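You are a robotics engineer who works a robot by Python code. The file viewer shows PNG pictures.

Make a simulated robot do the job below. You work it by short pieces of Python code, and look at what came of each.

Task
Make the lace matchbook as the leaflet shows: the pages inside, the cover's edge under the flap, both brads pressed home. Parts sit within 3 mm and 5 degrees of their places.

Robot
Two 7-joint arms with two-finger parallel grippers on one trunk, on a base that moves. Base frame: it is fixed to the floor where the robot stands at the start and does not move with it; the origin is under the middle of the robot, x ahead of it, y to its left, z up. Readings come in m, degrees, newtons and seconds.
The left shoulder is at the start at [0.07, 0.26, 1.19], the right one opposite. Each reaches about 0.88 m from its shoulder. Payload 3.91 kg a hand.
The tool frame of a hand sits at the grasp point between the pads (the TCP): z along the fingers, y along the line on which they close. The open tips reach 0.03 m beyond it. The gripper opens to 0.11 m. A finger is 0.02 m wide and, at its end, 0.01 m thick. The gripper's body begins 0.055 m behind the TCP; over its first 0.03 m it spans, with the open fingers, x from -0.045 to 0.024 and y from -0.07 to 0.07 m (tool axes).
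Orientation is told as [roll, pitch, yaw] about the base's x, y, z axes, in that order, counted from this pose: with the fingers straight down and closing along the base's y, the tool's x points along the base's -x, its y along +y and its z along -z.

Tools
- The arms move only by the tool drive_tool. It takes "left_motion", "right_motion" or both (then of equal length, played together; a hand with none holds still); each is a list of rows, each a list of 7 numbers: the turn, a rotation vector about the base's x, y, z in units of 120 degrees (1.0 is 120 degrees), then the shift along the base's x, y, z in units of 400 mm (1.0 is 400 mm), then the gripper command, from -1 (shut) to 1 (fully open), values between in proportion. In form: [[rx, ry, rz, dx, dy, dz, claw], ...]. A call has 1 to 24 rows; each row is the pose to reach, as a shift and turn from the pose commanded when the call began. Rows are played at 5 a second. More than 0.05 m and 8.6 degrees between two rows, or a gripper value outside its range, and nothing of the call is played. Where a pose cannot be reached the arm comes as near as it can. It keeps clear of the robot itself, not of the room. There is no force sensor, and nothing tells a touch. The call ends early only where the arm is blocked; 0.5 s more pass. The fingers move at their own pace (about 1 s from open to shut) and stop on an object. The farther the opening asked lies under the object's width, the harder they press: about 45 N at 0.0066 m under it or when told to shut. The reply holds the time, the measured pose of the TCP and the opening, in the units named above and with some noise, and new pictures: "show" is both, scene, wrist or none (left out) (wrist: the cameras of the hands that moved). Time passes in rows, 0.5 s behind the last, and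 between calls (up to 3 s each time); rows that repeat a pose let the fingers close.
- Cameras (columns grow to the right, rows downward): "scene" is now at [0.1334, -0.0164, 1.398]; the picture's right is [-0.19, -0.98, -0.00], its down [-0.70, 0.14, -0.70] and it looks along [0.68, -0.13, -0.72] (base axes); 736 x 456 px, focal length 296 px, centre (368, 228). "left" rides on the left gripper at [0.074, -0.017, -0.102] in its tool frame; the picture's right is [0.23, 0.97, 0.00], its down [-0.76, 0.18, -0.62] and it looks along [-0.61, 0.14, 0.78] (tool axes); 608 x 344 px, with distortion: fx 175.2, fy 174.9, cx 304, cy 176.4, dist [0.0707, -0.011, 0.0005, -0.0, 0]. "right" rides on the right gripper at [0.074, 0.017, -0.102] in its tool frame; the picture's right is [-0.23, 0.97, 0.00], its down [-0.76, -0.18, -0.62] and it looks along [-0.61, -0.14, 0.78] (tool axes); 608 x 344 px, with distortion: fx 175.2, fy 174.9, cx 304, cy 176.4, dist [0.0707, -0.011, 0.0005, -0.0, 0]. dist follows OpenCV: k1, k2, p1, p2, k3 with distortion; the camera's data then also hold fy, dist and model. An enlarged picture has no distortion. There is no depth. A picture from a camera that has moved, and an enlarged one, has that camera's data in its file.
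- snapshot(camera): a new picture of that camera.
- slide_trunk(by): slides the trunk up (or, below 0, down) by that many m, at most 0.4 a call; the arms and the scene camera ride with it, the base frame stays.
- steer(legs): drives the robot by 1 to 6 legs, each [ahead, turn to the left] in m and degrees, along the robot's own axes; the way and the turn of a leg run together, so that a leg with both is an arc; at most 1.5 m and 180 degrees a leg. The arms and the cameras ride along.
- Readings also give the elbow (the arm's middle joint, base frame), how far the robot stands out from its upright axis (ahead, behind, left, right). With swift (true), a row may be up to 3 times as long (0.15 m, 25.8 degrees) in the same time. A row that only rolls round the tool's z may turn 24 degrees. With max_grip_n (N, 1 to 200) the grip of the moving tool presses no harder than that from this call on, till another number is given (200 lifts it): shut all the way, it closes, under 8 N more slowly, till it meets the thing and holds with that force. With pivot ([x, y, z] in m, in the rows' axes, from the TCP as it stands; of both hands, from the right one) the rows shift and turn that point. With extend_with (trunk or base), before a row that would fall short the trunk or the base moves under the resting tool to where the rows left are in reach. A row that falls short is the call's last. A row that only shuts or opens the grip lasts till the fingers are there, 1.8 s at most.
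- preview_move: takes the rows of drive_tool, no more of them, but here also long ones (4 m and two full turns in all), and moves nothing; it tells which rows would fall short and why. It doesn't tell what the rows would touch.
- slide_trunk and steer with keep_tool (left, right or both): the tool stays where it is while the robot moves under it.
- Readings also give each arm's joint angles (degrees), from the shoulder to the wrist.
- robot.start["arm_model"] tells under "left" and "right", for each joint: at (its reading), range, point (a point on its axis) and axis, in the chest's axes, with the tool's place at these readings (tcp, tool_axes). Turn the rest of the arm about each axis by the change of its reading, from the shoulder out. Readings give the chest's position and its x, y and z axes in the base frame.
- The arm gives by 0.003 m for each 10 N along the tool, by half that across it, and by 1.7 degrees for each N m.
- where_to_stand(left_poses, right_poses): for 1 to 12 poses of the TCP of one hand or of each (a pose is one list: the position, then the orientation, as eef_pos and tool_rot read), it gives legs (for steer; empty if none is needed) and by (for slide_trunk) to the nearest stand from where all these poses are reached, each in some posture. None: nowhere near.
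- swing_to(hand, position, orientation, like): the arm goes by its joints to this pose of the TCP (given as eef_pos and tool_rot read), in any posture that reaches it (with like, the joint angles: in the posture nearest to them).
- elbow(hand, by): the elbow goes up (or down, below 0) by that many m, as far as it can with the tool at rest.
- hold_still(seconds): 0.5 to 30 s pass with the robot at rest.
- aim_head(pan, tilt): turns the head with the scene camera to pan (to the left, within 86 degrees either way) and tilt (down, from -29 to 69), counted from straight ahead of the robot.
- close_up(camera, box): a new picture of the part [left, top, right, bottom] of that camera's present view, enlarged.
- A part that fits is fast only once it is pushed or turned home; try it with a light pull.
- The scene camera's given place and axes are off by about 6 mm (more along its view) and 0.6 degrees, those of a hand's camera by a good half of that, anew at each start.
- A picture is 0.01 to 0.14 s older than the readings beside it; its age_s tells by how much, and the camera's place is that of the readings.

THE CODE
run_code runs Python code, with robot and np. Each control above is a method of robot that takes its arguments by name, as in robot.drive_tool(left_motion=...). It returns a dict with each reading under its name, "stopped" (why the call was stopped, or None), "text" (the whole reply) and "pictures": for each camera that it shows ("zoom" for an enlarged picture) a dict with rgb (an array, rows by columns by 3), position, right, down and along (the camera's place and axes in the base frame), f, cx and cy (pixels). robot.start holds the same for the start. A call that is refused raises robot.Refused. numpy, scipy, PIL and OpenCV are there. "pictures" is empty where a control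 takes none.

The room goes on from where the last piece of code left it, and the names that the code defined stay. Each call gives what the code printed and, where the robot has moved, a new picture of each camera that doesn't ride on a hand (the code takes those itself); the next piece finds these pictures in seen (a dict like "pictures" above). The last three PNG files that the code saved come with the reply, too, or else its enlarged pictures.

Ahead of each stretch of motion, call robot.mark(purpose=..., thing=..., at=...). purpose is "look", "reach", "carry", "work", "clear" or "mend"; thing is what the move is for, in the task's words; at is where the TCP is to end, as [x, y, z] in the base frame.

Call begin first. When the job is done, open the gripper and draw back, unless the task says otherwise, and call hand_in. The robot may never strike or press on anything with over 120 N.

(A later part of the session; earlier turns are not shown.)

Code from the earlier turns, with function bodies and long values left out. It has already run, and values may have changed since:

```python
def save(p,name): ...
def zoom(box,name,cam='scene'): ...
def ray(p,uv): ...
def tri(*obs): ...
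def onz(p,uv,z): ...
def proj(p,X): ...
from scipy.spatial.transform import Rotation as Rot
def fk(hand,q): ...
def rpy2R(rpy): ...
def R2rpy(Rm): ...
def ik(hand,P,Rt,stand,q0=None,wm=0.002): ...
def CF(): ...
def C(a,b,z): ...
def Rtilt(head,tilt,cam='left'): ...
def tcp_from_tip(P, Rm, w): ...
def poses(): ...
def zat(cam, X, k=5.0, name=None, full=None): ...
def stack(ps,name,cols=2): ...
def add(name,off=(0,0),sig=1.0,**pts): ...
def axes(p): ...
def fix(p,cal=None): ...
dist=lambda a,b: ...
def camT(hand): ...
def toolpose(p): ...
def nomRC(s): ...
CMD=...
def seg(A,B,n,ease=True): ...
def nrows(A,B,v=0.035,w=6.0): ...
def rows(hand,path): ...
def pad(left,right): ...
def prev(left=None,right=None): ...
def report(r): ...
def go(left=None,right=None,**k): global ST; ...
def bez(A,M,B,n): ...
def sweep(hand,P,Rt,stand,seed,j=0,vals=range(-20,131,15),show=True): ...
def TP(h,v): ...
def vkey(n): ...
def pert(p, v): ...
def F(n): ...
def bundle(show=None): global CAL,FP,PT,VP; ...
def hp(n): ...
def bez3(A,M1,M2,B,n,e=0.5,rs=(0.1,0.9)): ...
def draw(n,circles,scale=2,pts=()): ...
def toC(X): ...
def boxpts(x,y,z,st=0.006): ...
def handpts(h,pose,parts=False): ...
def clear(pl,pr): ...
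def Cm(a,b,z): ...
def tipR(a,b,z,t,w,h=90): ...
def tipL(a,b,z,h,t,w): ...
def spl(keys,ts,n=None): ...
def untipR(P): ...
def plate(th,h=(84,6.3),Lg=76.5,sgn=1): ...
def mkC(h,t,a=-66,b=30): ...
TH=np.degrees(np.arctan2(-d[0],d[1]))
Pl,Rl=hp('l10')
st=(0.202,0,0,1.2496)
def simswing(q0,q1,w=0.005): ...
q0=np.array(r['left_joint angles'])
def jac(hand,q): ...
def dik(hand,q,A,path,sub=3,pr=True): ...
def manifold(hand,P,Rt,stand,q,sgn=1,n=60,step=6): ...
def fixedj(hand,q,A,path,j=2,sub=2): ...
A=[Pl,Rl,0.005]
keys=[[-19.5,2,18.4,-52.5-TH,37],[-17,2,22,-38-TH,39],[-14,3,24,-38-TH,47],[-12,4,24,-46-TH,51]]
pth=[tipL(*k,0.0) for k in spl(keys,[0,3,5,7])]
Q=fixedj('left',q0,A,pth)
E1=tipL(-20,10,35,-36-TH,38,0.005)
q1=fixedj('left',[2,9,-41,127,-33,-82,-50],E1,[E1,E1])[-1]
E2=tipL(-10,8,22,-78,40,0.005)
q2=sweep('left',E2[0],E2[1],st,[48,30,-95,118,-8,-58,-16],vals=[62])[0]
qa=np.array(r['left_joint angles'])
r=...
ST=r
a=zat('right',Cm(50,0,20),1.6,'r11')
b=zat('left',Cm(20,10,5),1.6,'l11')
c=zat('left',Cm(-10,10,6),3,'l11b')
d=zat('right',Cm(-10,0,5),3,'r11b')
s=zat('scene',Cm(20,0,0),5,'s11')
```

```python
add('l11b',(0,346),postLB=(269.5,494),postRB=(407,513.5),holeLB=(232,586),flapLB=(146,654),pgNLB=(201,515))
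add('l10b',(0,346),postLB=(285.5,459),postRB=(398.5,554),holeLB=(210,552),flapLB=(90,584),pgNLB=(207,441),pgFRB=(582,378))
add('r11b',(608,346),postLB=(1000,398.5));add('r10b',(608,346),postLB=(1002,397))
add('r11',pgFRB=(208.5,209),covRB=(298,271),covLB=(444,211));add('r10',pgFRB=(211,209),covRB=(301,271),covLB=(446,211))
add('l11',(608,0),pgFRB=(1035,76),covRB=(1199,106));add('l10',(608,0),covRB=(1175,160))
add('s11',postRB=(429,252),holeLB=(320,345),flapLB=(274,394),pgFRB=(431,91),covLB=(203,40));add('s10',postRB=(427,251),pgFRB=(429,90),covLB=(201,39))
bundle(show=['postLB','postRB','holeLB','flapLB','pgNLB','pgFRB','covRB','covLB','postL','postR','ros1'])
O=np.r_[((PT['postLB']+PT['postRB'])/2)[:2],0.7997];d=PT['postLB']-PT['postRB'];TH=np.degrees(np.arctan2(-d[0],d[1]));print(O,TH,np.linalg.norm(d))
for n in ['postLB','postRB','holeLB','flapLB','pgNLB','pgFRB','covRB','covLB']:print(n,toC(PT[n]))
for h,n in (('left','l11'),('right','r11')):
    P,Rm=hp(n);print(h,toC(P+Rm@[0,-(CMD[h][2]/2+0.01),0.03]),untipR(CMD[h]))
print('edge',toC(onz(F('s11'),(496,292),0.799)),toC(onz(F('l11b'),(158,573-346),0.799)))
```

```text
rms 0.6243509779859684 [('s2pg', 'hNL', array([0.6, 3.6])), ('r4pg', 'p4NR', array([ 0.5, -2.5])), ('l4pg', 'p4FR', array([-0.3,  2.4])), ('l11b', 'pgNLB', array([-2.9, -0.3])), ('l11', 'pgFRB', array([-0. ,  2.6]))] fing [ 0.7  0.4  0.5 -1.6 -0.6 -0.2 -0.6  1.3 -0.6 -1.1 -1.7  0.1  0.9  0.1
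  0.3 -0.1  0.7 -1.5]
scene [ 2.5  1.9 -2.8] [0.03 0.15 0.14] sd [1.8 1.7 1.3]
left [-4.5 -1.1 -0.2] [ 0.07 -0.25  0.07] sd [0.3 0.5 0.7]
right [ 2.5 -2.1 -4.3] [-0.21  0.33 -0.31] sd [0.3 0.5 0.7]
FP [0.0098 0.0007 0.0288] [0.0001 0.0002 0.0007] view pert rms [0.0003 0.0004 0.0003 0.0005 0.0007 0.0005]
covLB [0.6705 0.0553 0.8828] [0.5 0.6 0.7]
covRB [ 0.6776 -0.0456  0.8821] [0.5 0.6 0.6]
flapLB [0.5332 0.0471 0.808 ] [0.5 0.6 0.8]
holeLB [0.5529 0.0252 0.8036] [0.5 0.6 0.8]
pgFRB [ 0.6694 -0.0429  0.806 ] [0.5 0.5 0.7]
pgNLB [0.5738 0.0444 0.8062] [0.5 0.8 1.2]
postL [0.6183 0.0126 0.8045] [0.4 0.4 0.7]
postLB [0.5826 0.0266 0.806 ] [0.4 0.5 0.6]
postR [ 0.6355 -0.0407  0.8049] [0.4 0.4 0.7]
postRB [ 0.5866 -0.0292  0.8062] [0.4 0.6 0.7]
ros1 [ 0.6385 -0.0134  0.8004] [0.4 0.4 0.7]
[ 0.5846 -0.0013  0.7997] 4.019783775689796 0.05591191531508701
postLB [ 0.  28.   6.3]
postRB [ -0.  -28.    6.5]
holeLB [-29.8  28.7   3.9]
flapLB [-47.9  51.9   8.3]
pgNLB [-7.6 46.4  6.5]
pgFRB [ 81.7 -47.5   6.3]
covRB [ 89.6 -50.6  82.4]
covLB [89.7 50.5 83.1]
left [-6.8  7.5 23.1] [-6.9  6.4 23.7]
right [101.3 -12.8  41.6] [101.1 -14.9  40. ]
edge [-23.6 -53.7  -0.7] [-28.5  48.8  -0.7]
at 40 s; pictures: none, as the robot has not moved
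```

```python
def headtilt(Rm):
    z=CF().T@Rm[:,2];return np.degrees(np.arctan2(z[1],z[0])),np.degrees(np.arccos(-z[2]))
def safe(left=None,right=None,**k):
    t=robot.preview_move(**pad(left,right))['text']
    if 'every row is in reach' not in t: print('NOT RUN:',t);return None
    return go(left,right,**k)
hR,tR=headtilt(CMD['right'][1]);hL,tL=headtilt(CMD['left'][1]);print(hR,tR,hL,tL)
a0,b0,z0=untipR(CMD['right'])
def covangle(pose,h=(84,6.8)):
    H=np.array([toC(x) for x in handpts('right',pose,True)['f2']]+[toC(x) for x in handpts('right',pose,True)['f1']]);H=H[(np.abs(H[:,1])<51)]
    th=np.degrees(np.arctan2(H[:,2]-h[1],H[:,0]-h[0]))%360;rr=np.hypot(H[:,2]-h[1],H[:,0]-h[0]);th[rr>76]=0;i=np.argmax(th);return round(th[i]),round(rr[i])
HL=tipL(-9.5,5,0.8,hL,tL,0.0)
plE=seg(CMD['left'],HL,4)
prE=[list(CMD['right'])]*5+[tipR(*k,tR,0,hR) for k in spl([[a0,b0,z0],[90,-15,46],[75,-15,46],[61,-15,39]],[0,2,5,8])]
prF=[tipR(*k,tR,0,hR) for k in spl([[61,-15,39],[52,-16,29],[47,-17,17],[45,-18,7],[45,-18,3.5]],[0,2,4,6,8])]
print([covangle(p) for p in prE[4:]+prF]);clear(plE,prE+prF)
print('left max a',max(toC(x)[0] for x in handpts('left',HL,True)['f1']))
robot.mark(purpose='work',thing='cover',at=prF[-1][0].tolist())
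r=safe(plE,prE)
a=zat('right',Cm(50,0,20),1.6,'r12');b=zat('left',Cm(30,10,15),1.6,'l12');c=zat('left',Cm(-10,10,6),3,'l12b')
s=zat('scene',Cm(20,0,0),5,'s12');stack([a,b,c,s],'a.png')
```

```text
105.2802162243102 45.0 -76.5430902211612 40.00000000000001
[(86, 47), (92, 51), (98, 54), (103, 55), (109, 42), (115, 43), (121, 45), (128, 45), (135, 46), (144, 47), (152, 47), (160, 47), (168, 48), (175, 48), (180, 49), (184, 29), (186, 30)]
gap, left low, right low: [(80, 19, 40), (82, 13, 40), (83, 7, 40), (84, 2, 40), (84, 2, 40), (81, 2, 44), (77, 2, 46), (72, 2, 46), (67, 2, 46), (63, 2, 46), (58, 2, 45), (53, 2, 42), (48, 2, 39), (42, 2, 34), (38, 2, 29), (36, 2, 23), (33, 2, 17), (30, 2, 11), (28, 2, 7), (28, 2, 5), (28, 2, 3)]
left max a 3.8
left [0.5699 0.0131 0.8345] err mm [-1.4 -1.   2.9] deg [-0.3  0.1  0.1] open 0.0 [ 56.8  30.  -98.4 120.1 -30.9 -38.  -15.5] elb [0.56 0.42 1.06]
right [ 0.6507 -0.0253  0.8666] err mm [-0.5  0.1 -0.4] deg [ 0.1 -0.1 -0.2] open 0.0 [ 71.2  26.4 -99.   95.2 -41.   13.1 136.6] elb [ 0.6  -0.4   1.13]
t 43.0 chest [0.2007, 0.001, 1.252] stopped None
at 43 s; pictures: scene, a.png
```

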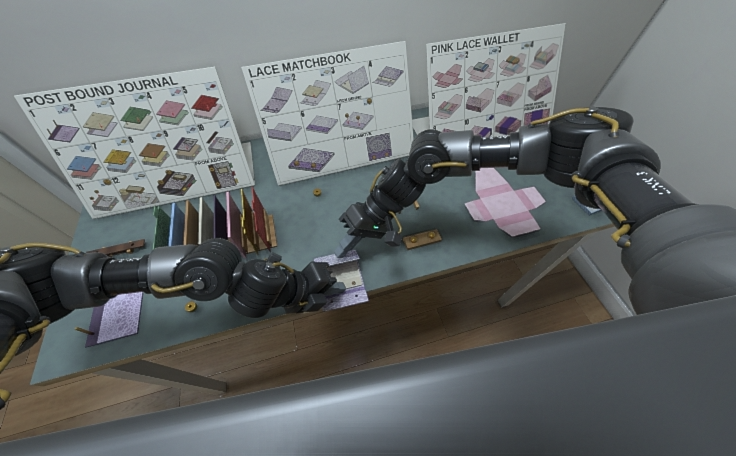

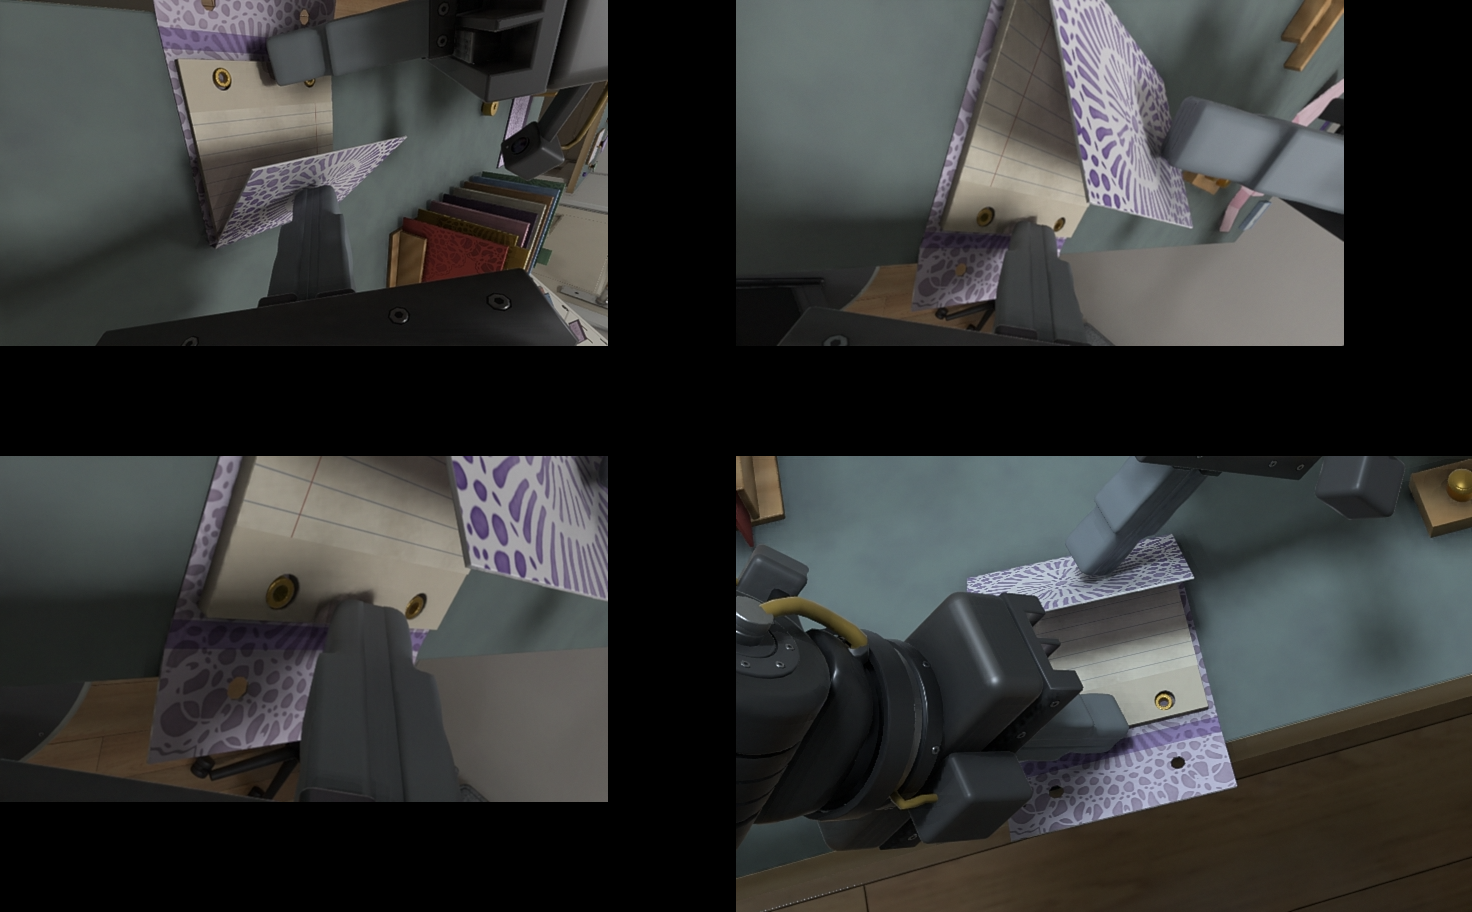

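```python
a=zat('right',Cm(0,-30,5),6,'r12b');b=zat('right',Cm(84,-48,5),6,'r12c');c=zat('left',Cm(0,30,6),6,'l12c');d=zat('left',Cm(75,48,6),4,'l12d')
stack([a,b,c,d],'a.png')
```

```text
at 43 s; pictures: a.png
```

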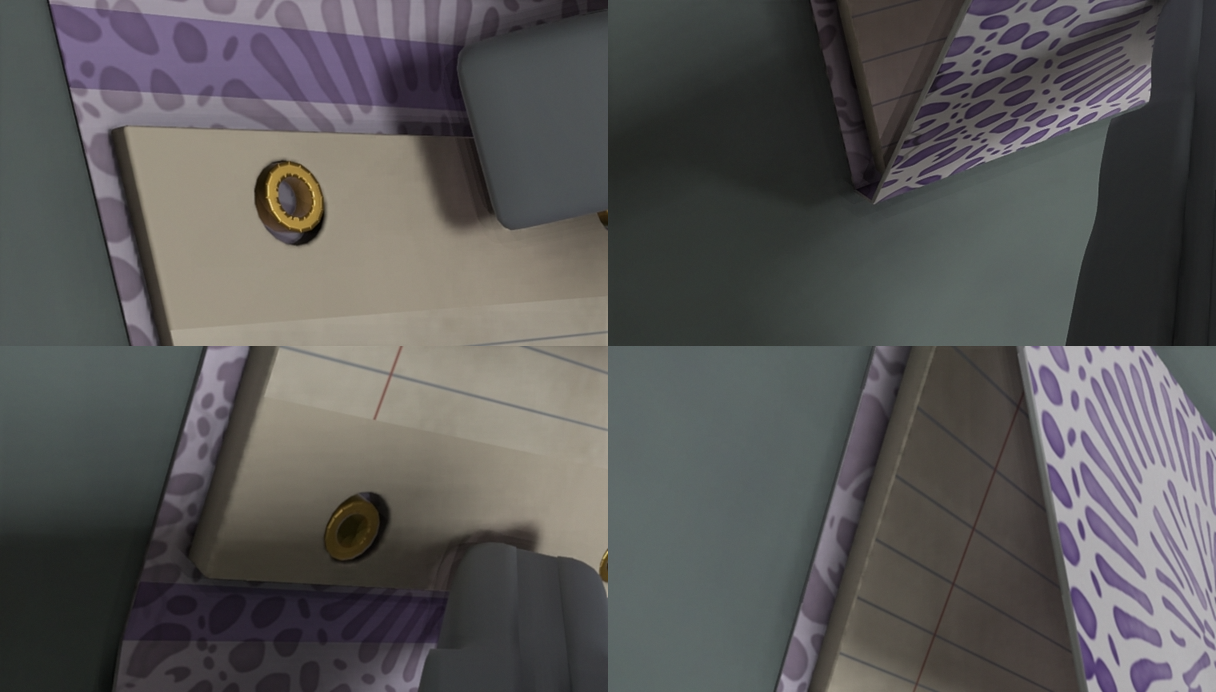

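```python
r=safe(None,prF)
a=zat('right',Cm(35,-10,5),1.7,'r13');b=zat('left',Cm(20,10,7),1.6,'l13');c=zat('left',Cm(-10,20,6),3,'l13b');d=zat('right',Cm(70,-48,5),4,'r13b')
s=zat('scene',Cm(20,0,0),5,'s13');stack([a,b,c,d],'a.png');save(s,'b.png')
```

```text
left [0.5698 0.0131 0.8345] err mm [-1.5 -1.   2.9] deg [-0.3  0.   0.1] open 0.0 [ 56.8  30.  -98.4 120.1 -30.9 -38.  -15.5] elb [0.56 0.42 1.06]
right [ 0.6356 -0.03    0.8335] err mm [ 0.2 -0.5  2. ] deg [ 0.3  0.  -0.1] open 0.0 [  67.4   26.7 -100.    94.1  -39.2   11.3  133.3] elb [ 0.59 -0.4   1.11]
t 44.7 chest [0.2004, 0.0008, 1.2521] stopped None
at 45 s; pictures: scene, a.png, b.png
```

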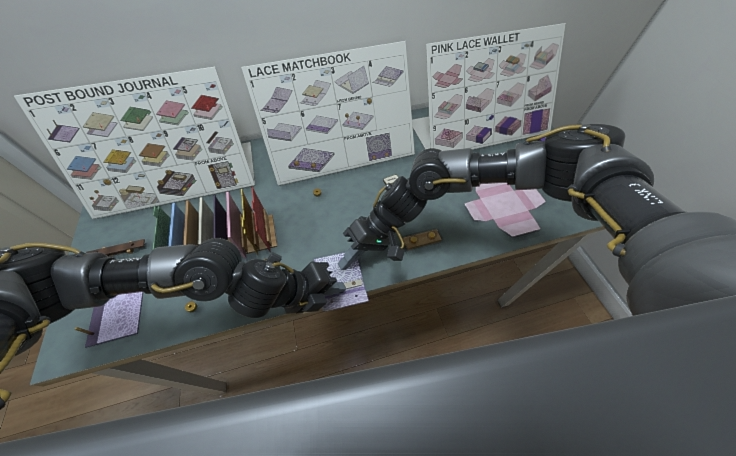

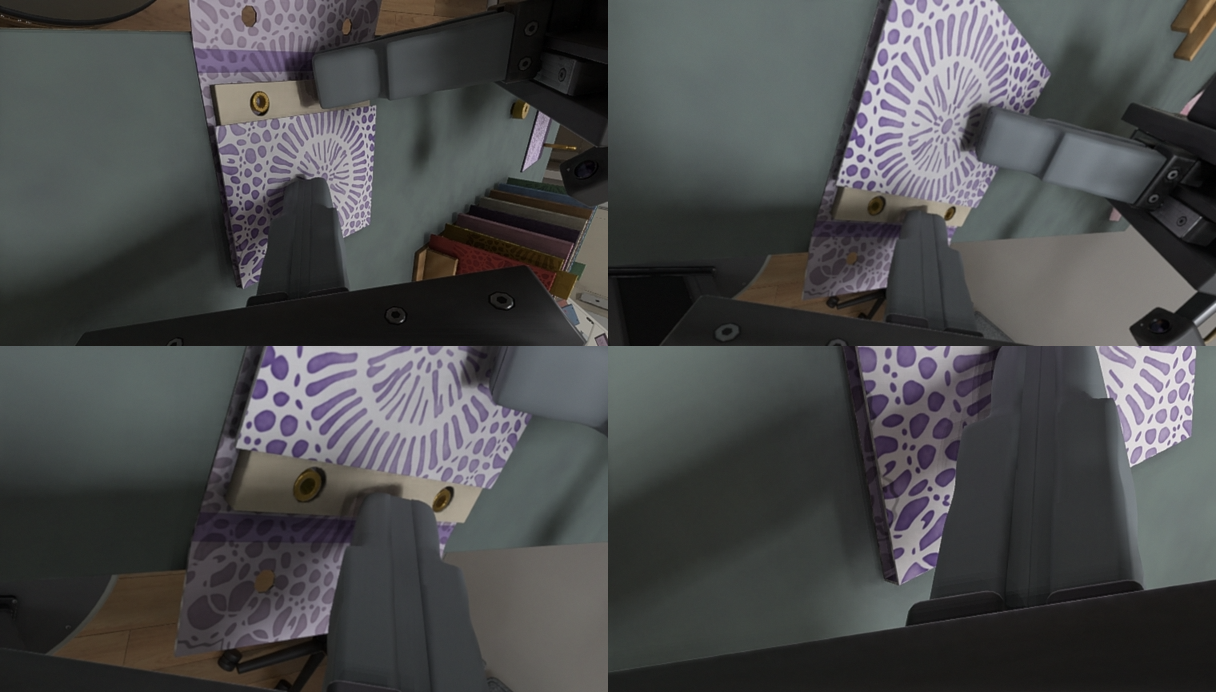

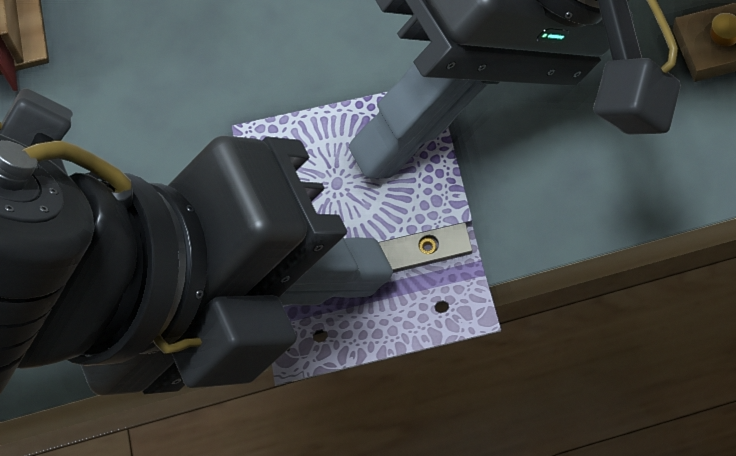

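```python
print('post',toC(onz(F('s13'),(428,244),0.8055)),toC(onz(F('r13'),(260,102),0.8055)),toC(onz(F('l13b'),(309,485-346),0.8055)),'flapL',toC(onz(F('l13b'),(176,654-346),0.808)))
print('cover edge',toC(tri((F('r13'),(216,126)),(F('s13'),(471,221)),(F('l13'),(997-608,171)))[0]),toC(tri((F('r13'),(376,106)),(F('l13b'),(237,448-346)))[0]))
la,lb,lz=untipR(CMD['left']);lz-=1.7
kG=[[la,lb,lz,hL,40,0],[la-1,lb+5,15,hL,42,.005],[-28,48,22,hL,50,.03],[-45,67,9,hL,55,.04],[-47,63,-12,hL,55,.04]]
plG=[tipL(*k) for k in spl(kG,[0,2,5,8,11])]
kH=[[-47,63,-12,55,.04],[-46,43,-14,55,.04],[-46,42,-1,55,.04],[-40,42,6,55,.04],[-32,41,13,55,.04],[-24,41,19,55,.04],[-14,41,21,55,.04]]
plH=[tipL(*k[:3],hL,*k[3:]) for k in spl(kH,[0,3,5,7,9,11,13])]
RH=[CMD['right'][0]+[0,0,-0.001],CMD['right'][1],0]
clear(plG,[RH]);clear(plH,[RH])
def tablegap(pose,h='left'):
    H=handpts(h,pose);ex=0.5624+(H[:,1]+0.0571)*(-0.1)   # x of the table edge
    dx=np.maximum(ex-H[:,0],0);dz=np.maximum(H[:,2]-0.7995,0);return round(np.hypot(dx,dz).min()*1000)
print([tablegap(p) for p in plG+plH])
st=(0.2008,0,0,1.252)
for p in (plG[-1],plH[2],plH[-1]): sweep('left',p[0],p[1],st,ST['left_joint angles'],vals=range(15,76,10));print()
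prev(plG+plH,None)
```

```text
post [  0.1 -28.9   5.8] [ -0.1 -27.5   5.8] [ 0.2 28.1  5.8] flapL [-46.1  51.7   8.3]
cover edge [ 15.3 -50.8   3.1] [ 7.6 51.4  7.7]
gap, left low, right low: [(29, 11, 2), (32, 17, 2), (40, 20, 2), (53, 23, 2), (66, 24, 2), (75, 22, 2), (83, 16, 2), (85, 11, 2), (82, 5, 2), (80, -2, 2), (76, -10, 2)]
gap, left low, right low: [(70, -12, 2), (67, -12, 2), (66, -12, 2), (68, -7, 2), (70, 1, 2), (70, 4, 2), (68, 8, 2), (65, 11, 2), (63, 15, 2), (62, 18, 2), (60, 21, 2), (58, 22, 2), (55, 23, 2)]
[11, 17, 20, 23, 24, 22, 17, 12, 8, 7, 7, 6, 6, 6, 6, 7, 7, 8, 11, 15, 18, 21, 22, 23]
     [ 15.  41. -57. 124. -31. -27. -51.] margin 20.0 elb [0.36 0.49 0.97]
     [ 25.  45. -73. 124. -20. -26. -49.] margin 20.0 elb [0.4  0.51 0.99]
     [ 35.  46. -88. 124. -10. -26. -47.] margin 20.0 elb [0.44 0.51 1.02]
     [  45.   45. -103.  124.   -1.  -26.  -46.] margin 20.0 elb [0.47 0.51 1.04]
     [  55.   42. -119.  124.   10.  -26.  -44.] margin 20.0 elb [0.51 0.49 1.07]
     [  65.   37. -136.  124.   23.  -27.  -42.] margin 11.0 elb [0.55 0.47 1.1 ]

     [ 15.  38. -57. 123. -32. -29. -51.] margin 21.0 elb [0.37 0.47 0.95]
     [ 25.  41. -73. 123. -21. -29. -49.] margin 21.0 elb [0.41 0.49 0.98]
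     [ 35.  42. -88. 123. -11. -28. -47.] margin 21.0 elb [0.44 0.49 1.01]
     [  45.   42. -103.  123.   -1.  -28.  -45.] margin 21.0 elb [0.48 0.49 1.03]
     [  55.   39. -118.  123.   10.  -28.  -43.] margin 21.0 elb [0.52 0.48 1.06]
     [  65.   33. -135.  123.   24.  -29.  -40.] margin 12.0 elb [0.56 0.45 1.09]

     [ 15.  32. -42. 124. -51. -30. -42.] margin 20.0 elb [0.38 0.44 0.94]
     [ 25.  39. -60. 124. -36. -29. -40.] margin 20.0 elb [0.42 0.48 0.98]
     [ 35.  42. -75. 125. -25. -28. -39.] margin 19.0 elb [0.45 0.49 1.01]
     [ 45.  43. -90. 125. -15. -28. -37.] margin 19.0 elb [0.48 0.49 1.04]
     [  55.   42. -105.  125.   -4.  -28.  -35.] margin 19.0 elb [0.51 0.49 1.07]
     [  65.   38. -121.  125.    7.  -28.  -33.] margin 19.0 elb [0.55 0.47 1.11]
     [  75.   31. -139.  125.   22.  -28.  -31.] margin 8.0 elb [0.59 0.44 1.14]

every row is in reach
at 45 s; pictures: scene
```

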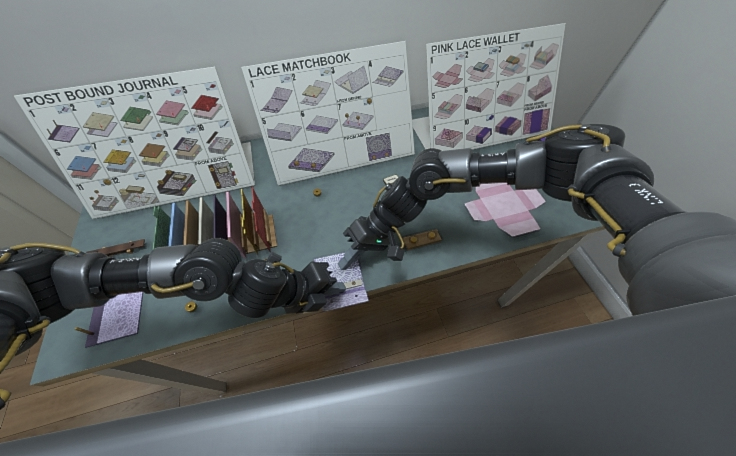

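```python
kG[-1][0]=-46;plG=[tipL(*k) for k in spl(kG,[0,2,5,8,11])]
robot.mark(purpose='reach',thing='flap',at=plG[-1][0].tolist())
r=safe(plG,[RH])
a=zat('right',Cm(0,0,5),2.2,'r14');b=zat('left',Cm(-25,40,3),2.0,'l14');c=zat('left',Cm(-42,52,2),5,'l14b');d=zat('right',Cm(-35,45,5),5,'r14b')
s=zat('scene',Cm(10,10,0),5,'s14');stack([a,b,c,d],'a.png');save(s,'b.png')
```

```text
left [0.5316 0.063  0.8318] err mm [-0.5 -2.3  0.6] deg [-0.2  0.2  0.1] open 0.04 [ 39.1  45.8 -94.4 124.6  -6.  -26.3 -46.4] elb [0.45 0.51 1.03]
right [ 0.6358 -0.0298  0.833 ] err mm [ 0.4 -0.3  2.5] deg [0.2 0.1 0. ] open 0.0 [  67.4   26.5 -100.    93.9  -39.4   11.5  133.3] elb [ 0.59 -0.4   1.11]
t 47.6 chest [0.2006, 0.0009, 1.252] stopped None
at 48 s; pictures: scene, a.png, b.png
```

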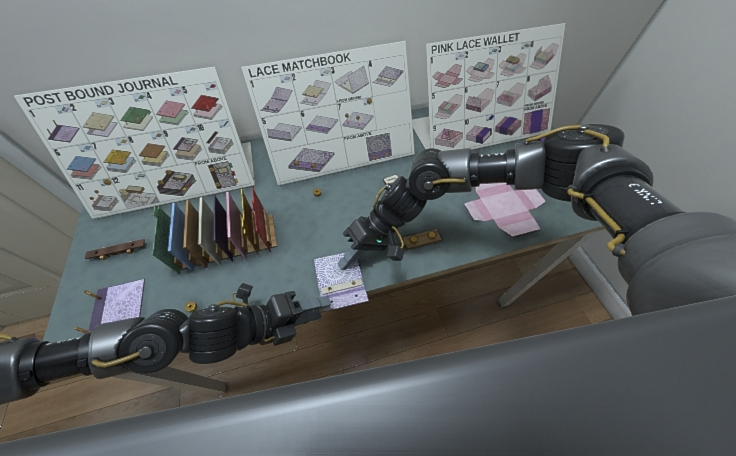

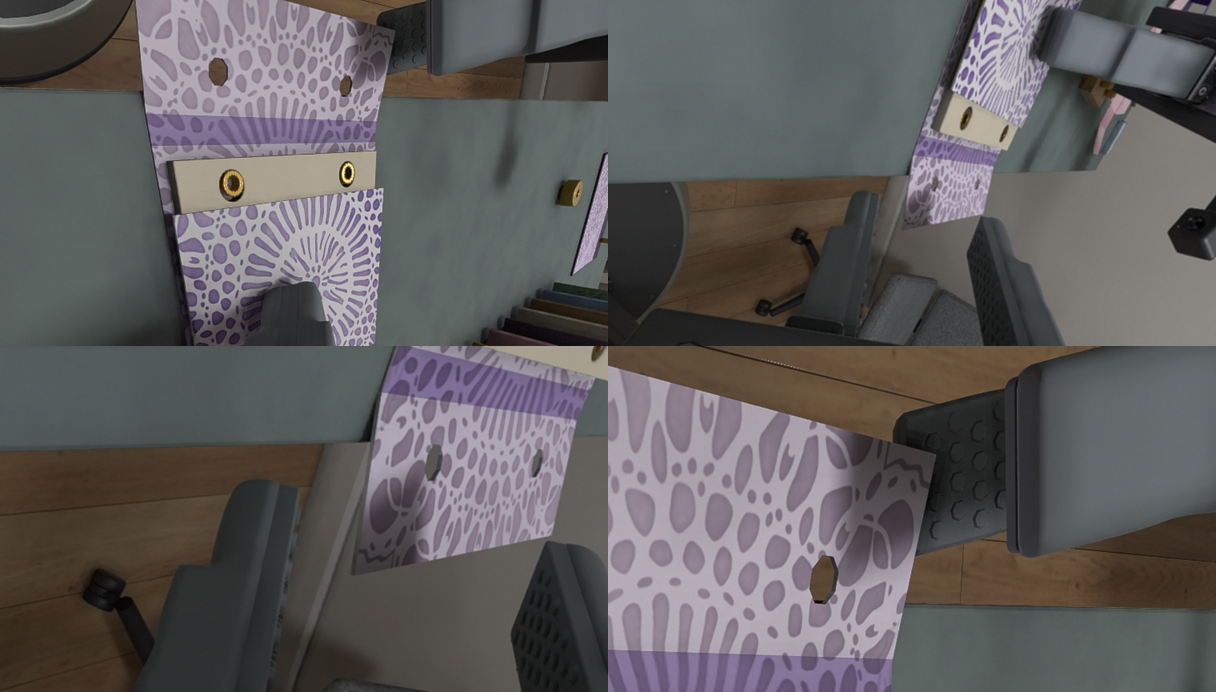

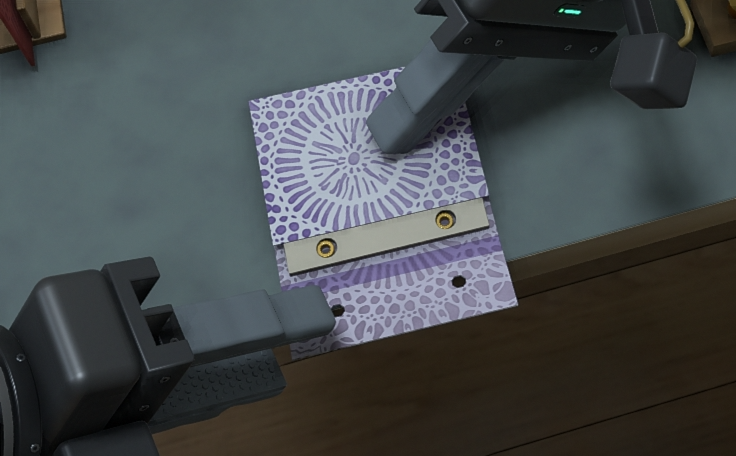

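```python
print('flapL',toC(tri((F('l14b'),(353,574-346)),(F('r14b'),(936-608,455-346)))[0]))
print('posts',toC(tri((F('r14'),(232,184)),(F('s14'),(445,219)),(F('l14'),(1004-608,133)))[0]),toC(tri((F('r14'),(348,173)),(F('s14'),(326,248)),(F('l14'),(966-608,118)))[0]))
print('cover edge',toC(tri((F('r14'),(174,216)),(F('s14'),(488,196)))[0]),toC(tri((F('r14'),(384,189)),(F('s14'),(274,245)),(F('l14'),(951-608,91)))[0]),'far L',toC(onz(F('s14'),(249,101),0.8075)))
P,Rm=hp('l14');print('pad tip',toC(P+Rm@[0.01,-0.02,0.03]),toC(P+Rm@[-0.01,-0.02,0.03]))
kH[0][0]=-46;kH[1][0]=-45.5;kH[2][0]=-45.5
plH=[tipL(*k[:3],hL,*k[3:]) for k in spl(kH,[0,3,5,7,9,11,13])]
robot.mark(purpose='work',thing='flap',at=tipL(3,41,4,hL,55,0)[0].tolist())
r=safe(plH,None)
a=zat('right',Cm(0,0,10),2.2,'r15');b=zat('left',Cm(0,35,15),2.0,'l15');c=zat('left',Cm(-8,50,12),5,'l15b');d=zat('right',Cm(-5,-45,8),5,'r15b')
s=zat('scene',Cm(10,10,0),5,'s15');stack([a,b,c,d],'a.png');save(s,'b.png')
```

```text
flapL [-47.6  51.8   8.4]
posts [  0.2 -28.7   5.9] [ 0.1 27.6  6.1]
cover edge [  7.  -50.6   5.7] [ 7.1 50.6  7.2] far L [82.5 50.2  7.8]
pad tip [-36.1  58.7  -1.7] [-55.6  54.   -1.7]
left [0.5662 0.0451 0.8651] err mm [ 0.6 -0.5  0.9] deg [-0.2  0.3  0. ] open 0.04 [ 47.5  42.8 -93.6 125.2 -12.8 -28.  -35.9] elb [0.49 0.49 1.05]
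right [ 0.6359 -0.0297  0.833 ] err mm [ 0.5 -0.2  2.5] deg [ 0.3  0.1 -0.2] open 0.0 [ 67.5  26.6 -99.9  94.2 -39.4  11.4 133.5] elb [ 0.59 -0.4   1.11]
t 50.9 chest [0.2008, -0.0006, 1.2495] stopped None
at 51 s; pictures: scene, a.png, b.png
```

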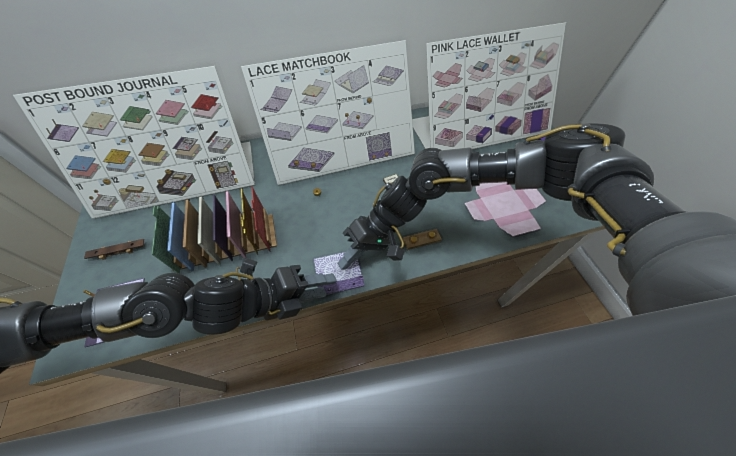

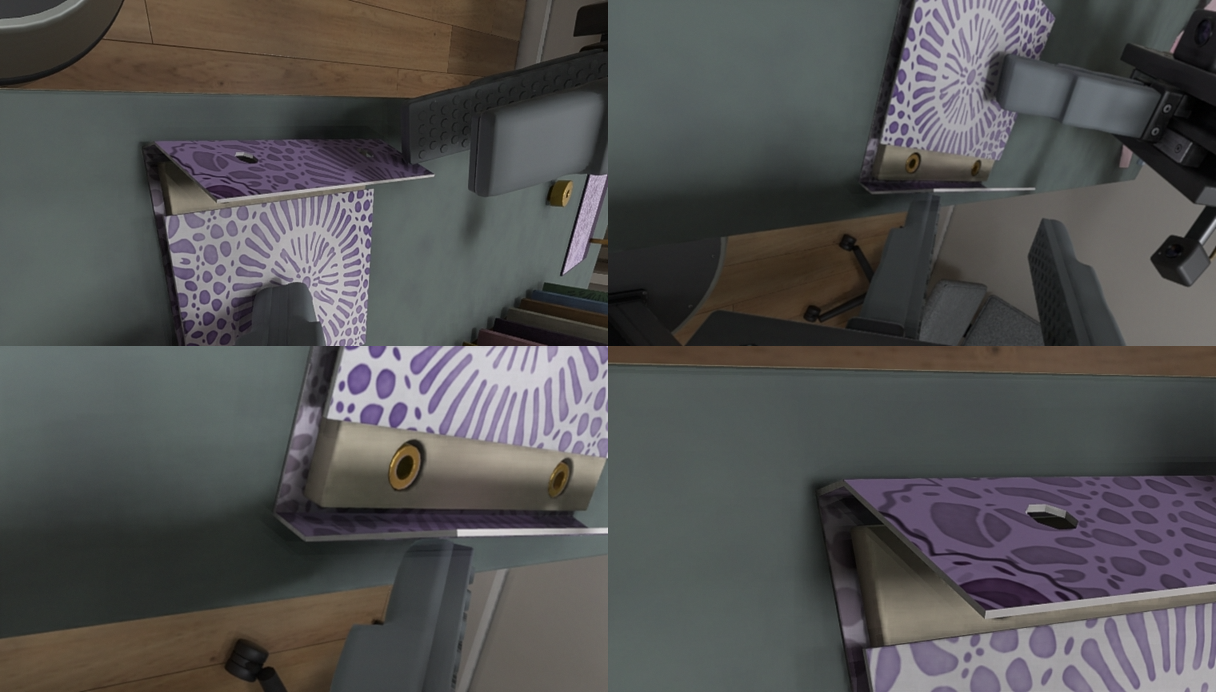

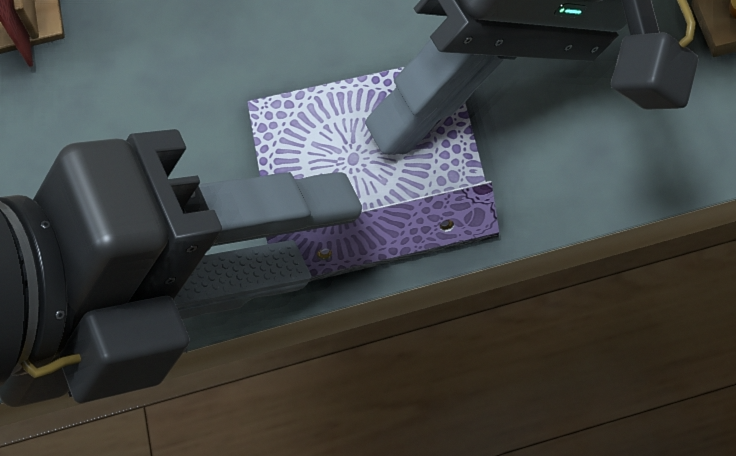

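```python
kI=[[-14,41,21,55,.04],[-8,40,20,54,.018],[-3,40,16,53,0],[1,40,10,53,0],[2.5,40,6,53,0],[2.5,40,2.9,53,0]]
plI=[tipL(*k[:3],hL,*k[3:]) for k in spl(kI,[0,2,4,6,8,10])]
clear(plI,[RH])
for yaw in (0,-30,-60,-86):
    print(yaw,end=' ');clear([plI[-1]],[[Cm(0,-28,8+3+30+dz),rpy2R([0,0,yaw]),w] for dz,w in ((0,0.016),(0,0.035),(40,0.035))])
r=safe(plI,None)
a=zat('right',Cm(0,0,10),2.2,'r16');b=zat('left',Cm(10,25,8),2.0,'l16');c=zat('left',Cm(0,50,6),5,'l16b');d=zat('right',Cm(0,-38,8),6,'r16b')
s=zat('scene',Cm(10,-10,0),6,'s16');stack([a,b,c,d],'a.png');save(s,'b.png')
```

```text
gap, left low, right low: [(53, 22, 2), (51, 22, 2), (48, 20, 2), (47, 18, 2), (45, 15, 2), (43, 12, 2), (42, 10, 2), (42, 8, 2), (41, 6, 2), (41, 5, 2)]
0 gap, left low, right low: [(23, 5, 11), (23, 5, 11), (36, 5, 51)]
-30 gap, left low, right low: [(14, 5, 11), (14, 5, 11), (38, 5, 51)]
-60 gap, left low, right low: [(6, 5, 11), (6, 5, 11), (32, 5, 51)]
-86 gap, left low, right low: [(10, 5, 11), (10, 5, 11), (37, 5, 51)]
left [0.5793 0.0553 0.8324] err mm [ 0.4 -0.6  2.1] deg [-0.3  0.   0. ] open 0.0 [ 46.   42.4 -93.8 119.2 -12.4 -23.9 -38.4] elb [0.49 0.49 1.04]
right [ 0.6359 -0.0296  0.833 ] err mm [ 0.5 -0.1  2.5] deg [ 0.1  0.  -0.1] open 0.0 [ 67.5  26.6 -99.9  94.1 -39.4  11.4 133.4] elb [ 0.59 -0.4   1.11]
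t 53.1 chest [0.2004, -0.0005, 1.2496] stopped None
at 53 s; pictures: scene, a.png, b.png
```

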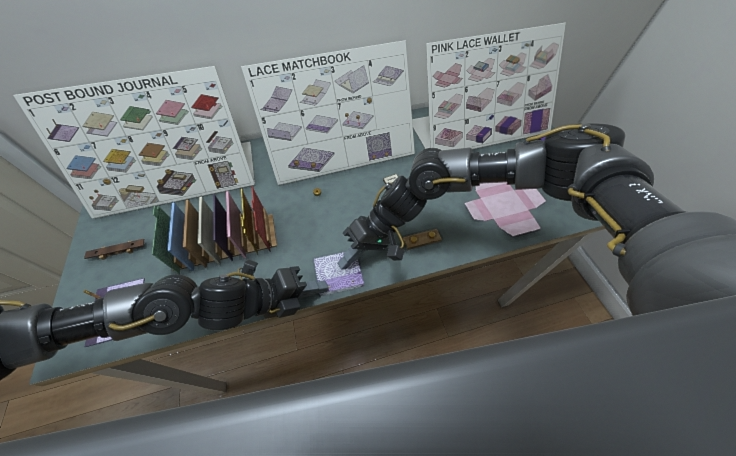

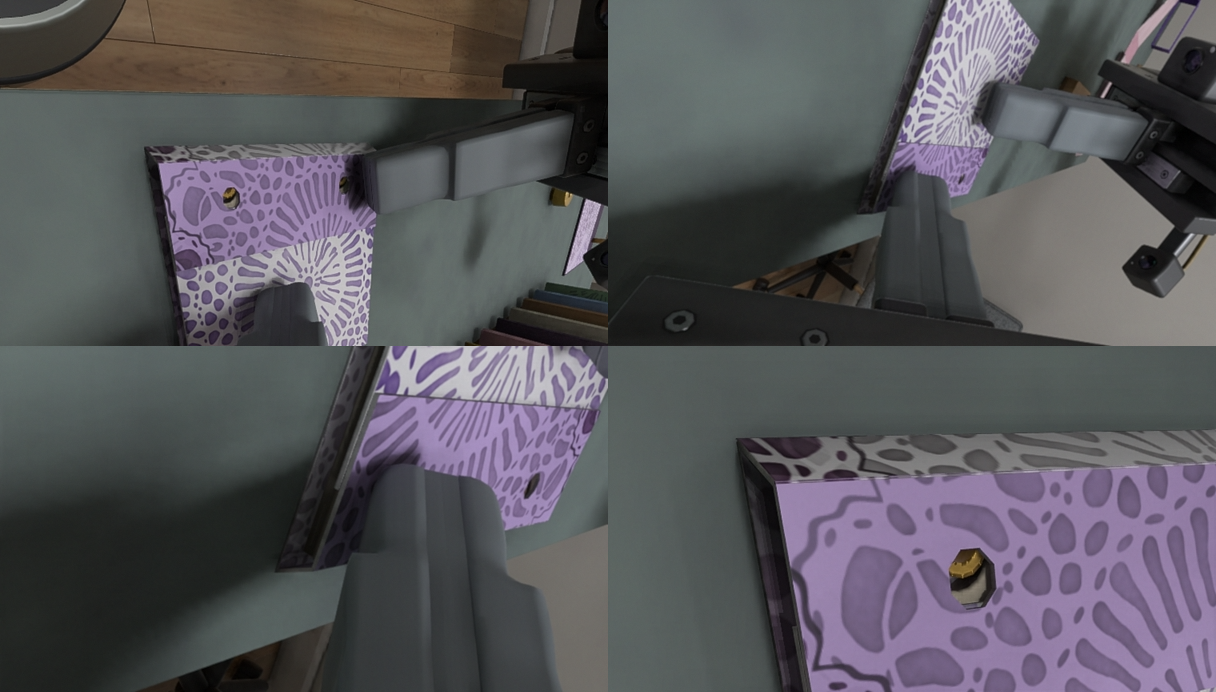

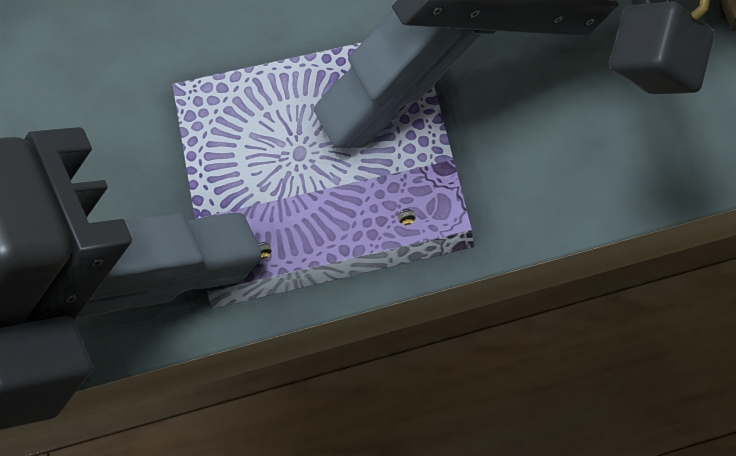

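```python
X,e=tri((F('r16b'),(972.5-608,578-346)),(F('s16'),(407,217)),(F('l16b'),(532,486-346)));print('holeR',toC(X),e)
X,e=tri((F('r16b'),(776-608,484-346)),(F('s16'),(471,231)),(F('l16b'),(549,521-346)));print('outer crease R',toC(X),e)
X,e=tri((F('r16b'),(737-608,438-346)),(F('s16'),(474,247)));print('inner crease R',toC(X),e)
X,e=tri((F('r16'),(178,272)),(F('s16'),(454,162)),(F('l16b'),(600,411-346)));print('flap edge R',toC(X),e)
print('inner crease L',toC(tri((F('l16b'),(276,572-346)),(F('s16'),(212,306)))[0]),'outer L',toC(onz(F('l16b'),(319,568-346),0.8077)),'edge L',toC(onz(F('l16b'),(378,394-346),0.8082)))
cs=[(Cm(0.1,-28.5,5.8),rad,(0,255,0)) for rad in (0.0042,0.0022)]
stack([draw('r16b',cs),draw('s16',cs)],'a.png',1)
```

```text
holeR [  3.8 -27.7   7.6] [0.8, 0.7, 0.7]
outer crease R [ -7.5 -50.5   7.5] [0.8, 0.5, 0.5]
inner crease R [-11.5 -50.8   1.2] [0.5, 0.5]
flap edge R [ 22.5 -50.7   7.4] [1.3, 0.9, 0.6]
inner crease L [-10.8  51.1   0. ] outer L [-6.1 52.9  8. ] edge L [23.5 54.9  8.5]
at 53 s; pictures: a.png
```

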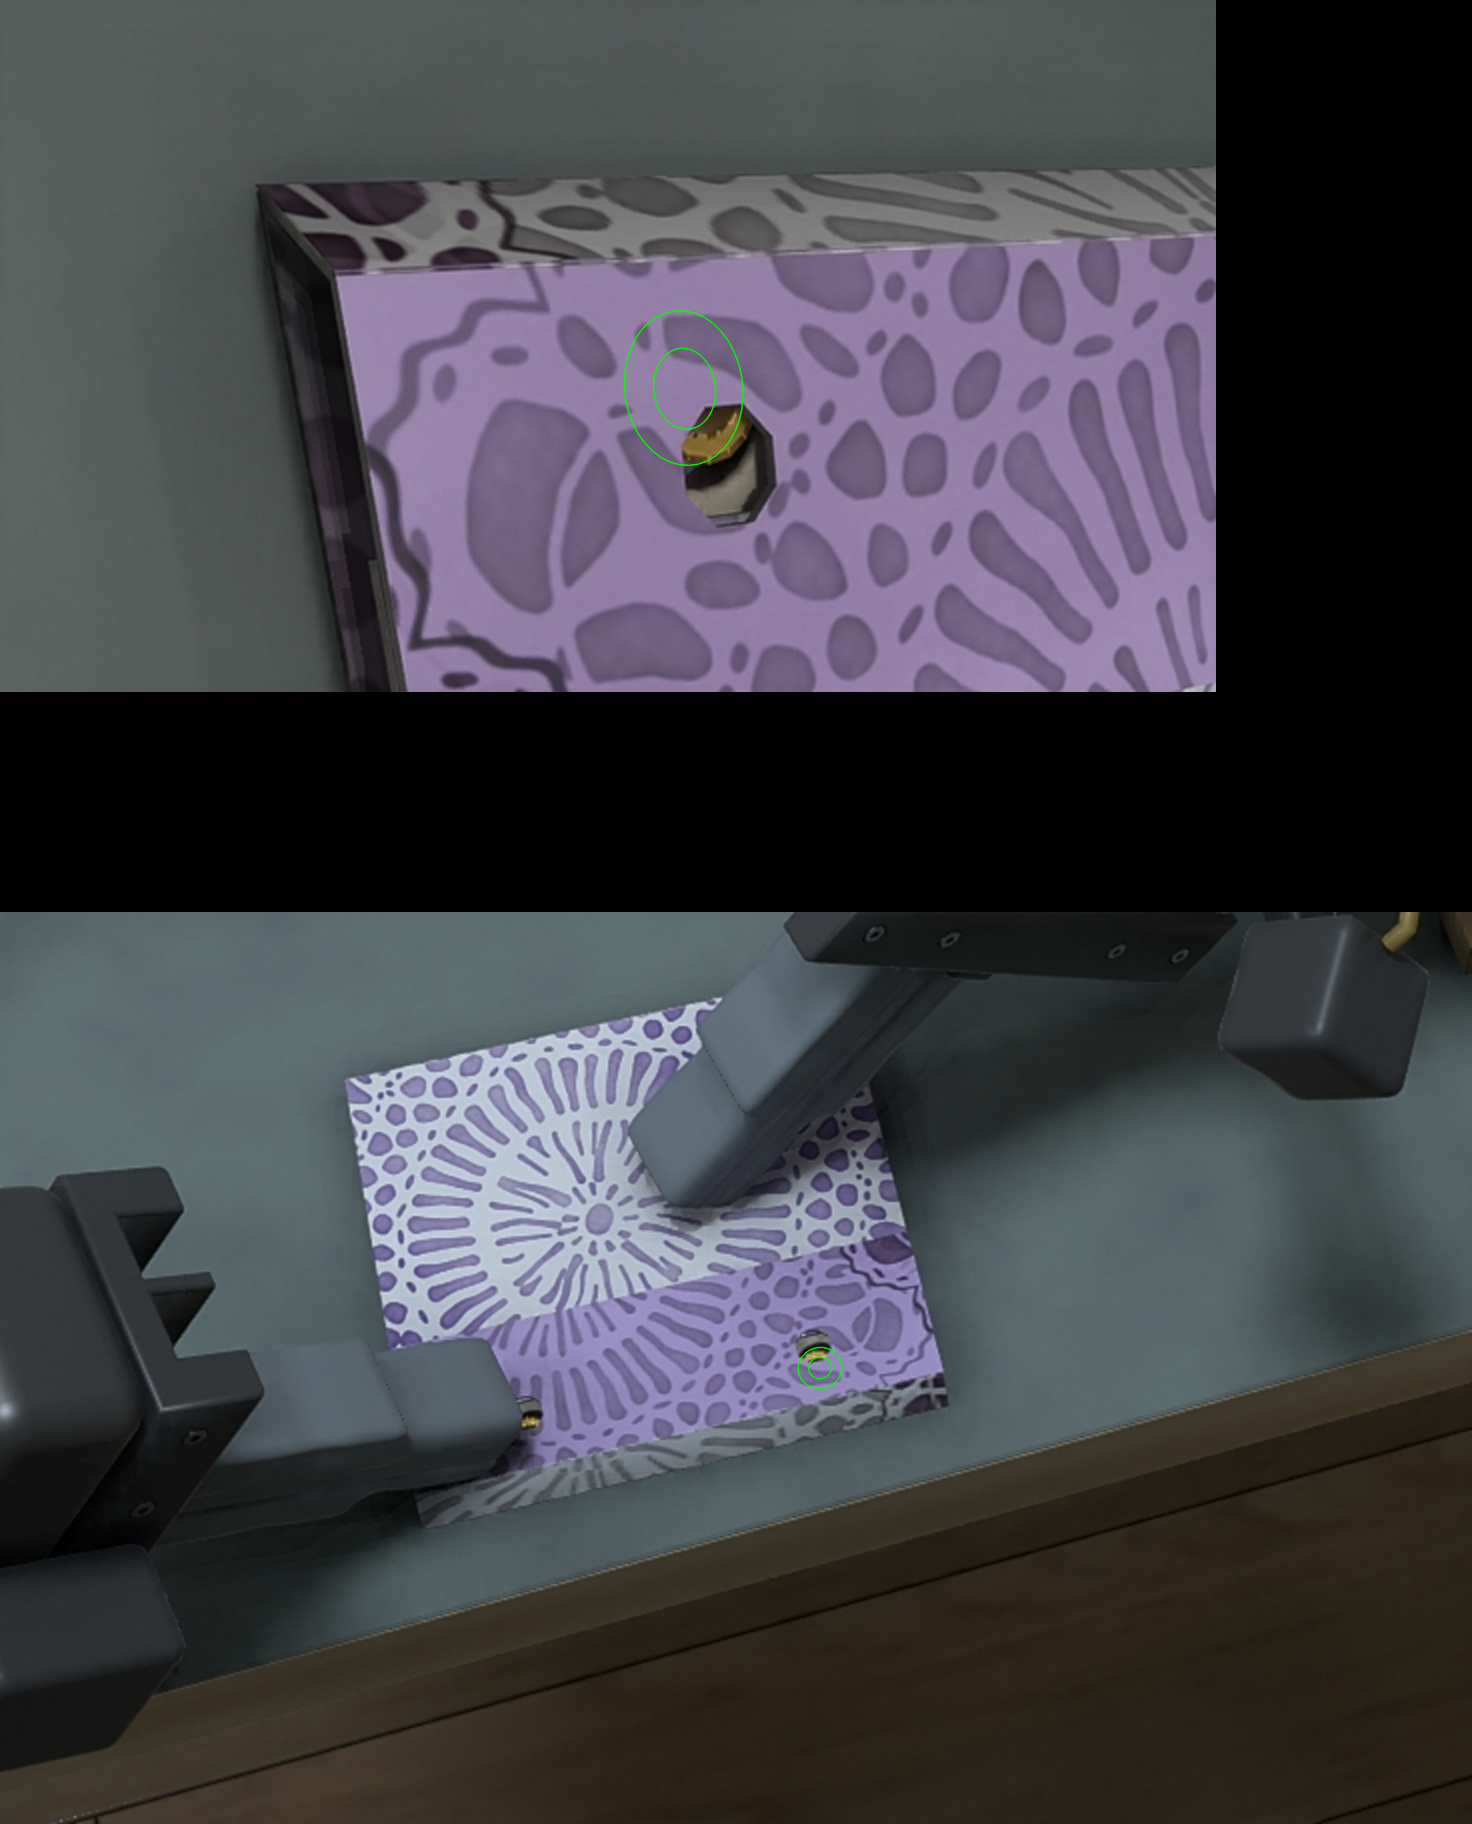

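```python
robot.mark(purpose='work',thing='flap',at=tipL(-2.5,40,1.8,hL,53,0)[0].tolist())
plJ=[tipL(*k,hL,53,0) for k in ([2.5,40,1.6],[1.3,40,1.6],[0,40,1.7],[-1.3,40,1.8],[-2.3,40,1.8])]
r=safe(plJ,None)
a=zat('right',Cm(0,0,10),2.2,'r17');b=zat('left',Cm(10,25,8),2.0,'l17');c=zat('left',Cm(0,50,6),5,'l17b');d=zat('right',Cm(0,-38,8),6,'r17b')
s=zat('scene',Cm(10,-10,0),6,'s17');stack([a,b,c,d],'a.png');save(s,'b.png')
```

```text
left [0.5774 0.0551 0.8327] err mm [ 3.3 -0.4  3.5] deg [-0.6 -0.6  0.4] open 0.0 [ 45.3  42.7 -93.7 119.7 -11.4 -24.4 -39.4] elb [0.49 0.5  1.04]
right [ 0.6358 -0.0301  0.8336] err mm [ 0.4 -0.6  3.1] deg [0.1 0.  0. ] open 0.0 [ 67.5  26.6 -99.9  94.2 -39.4  11.5 133.4] elb [ 0.59 -0.4   1.11]
t 54.5 chest [0.2009, -0.0007, 1.2495] stopped None
at 55 s; pictures: scene, a.png, b.png
```

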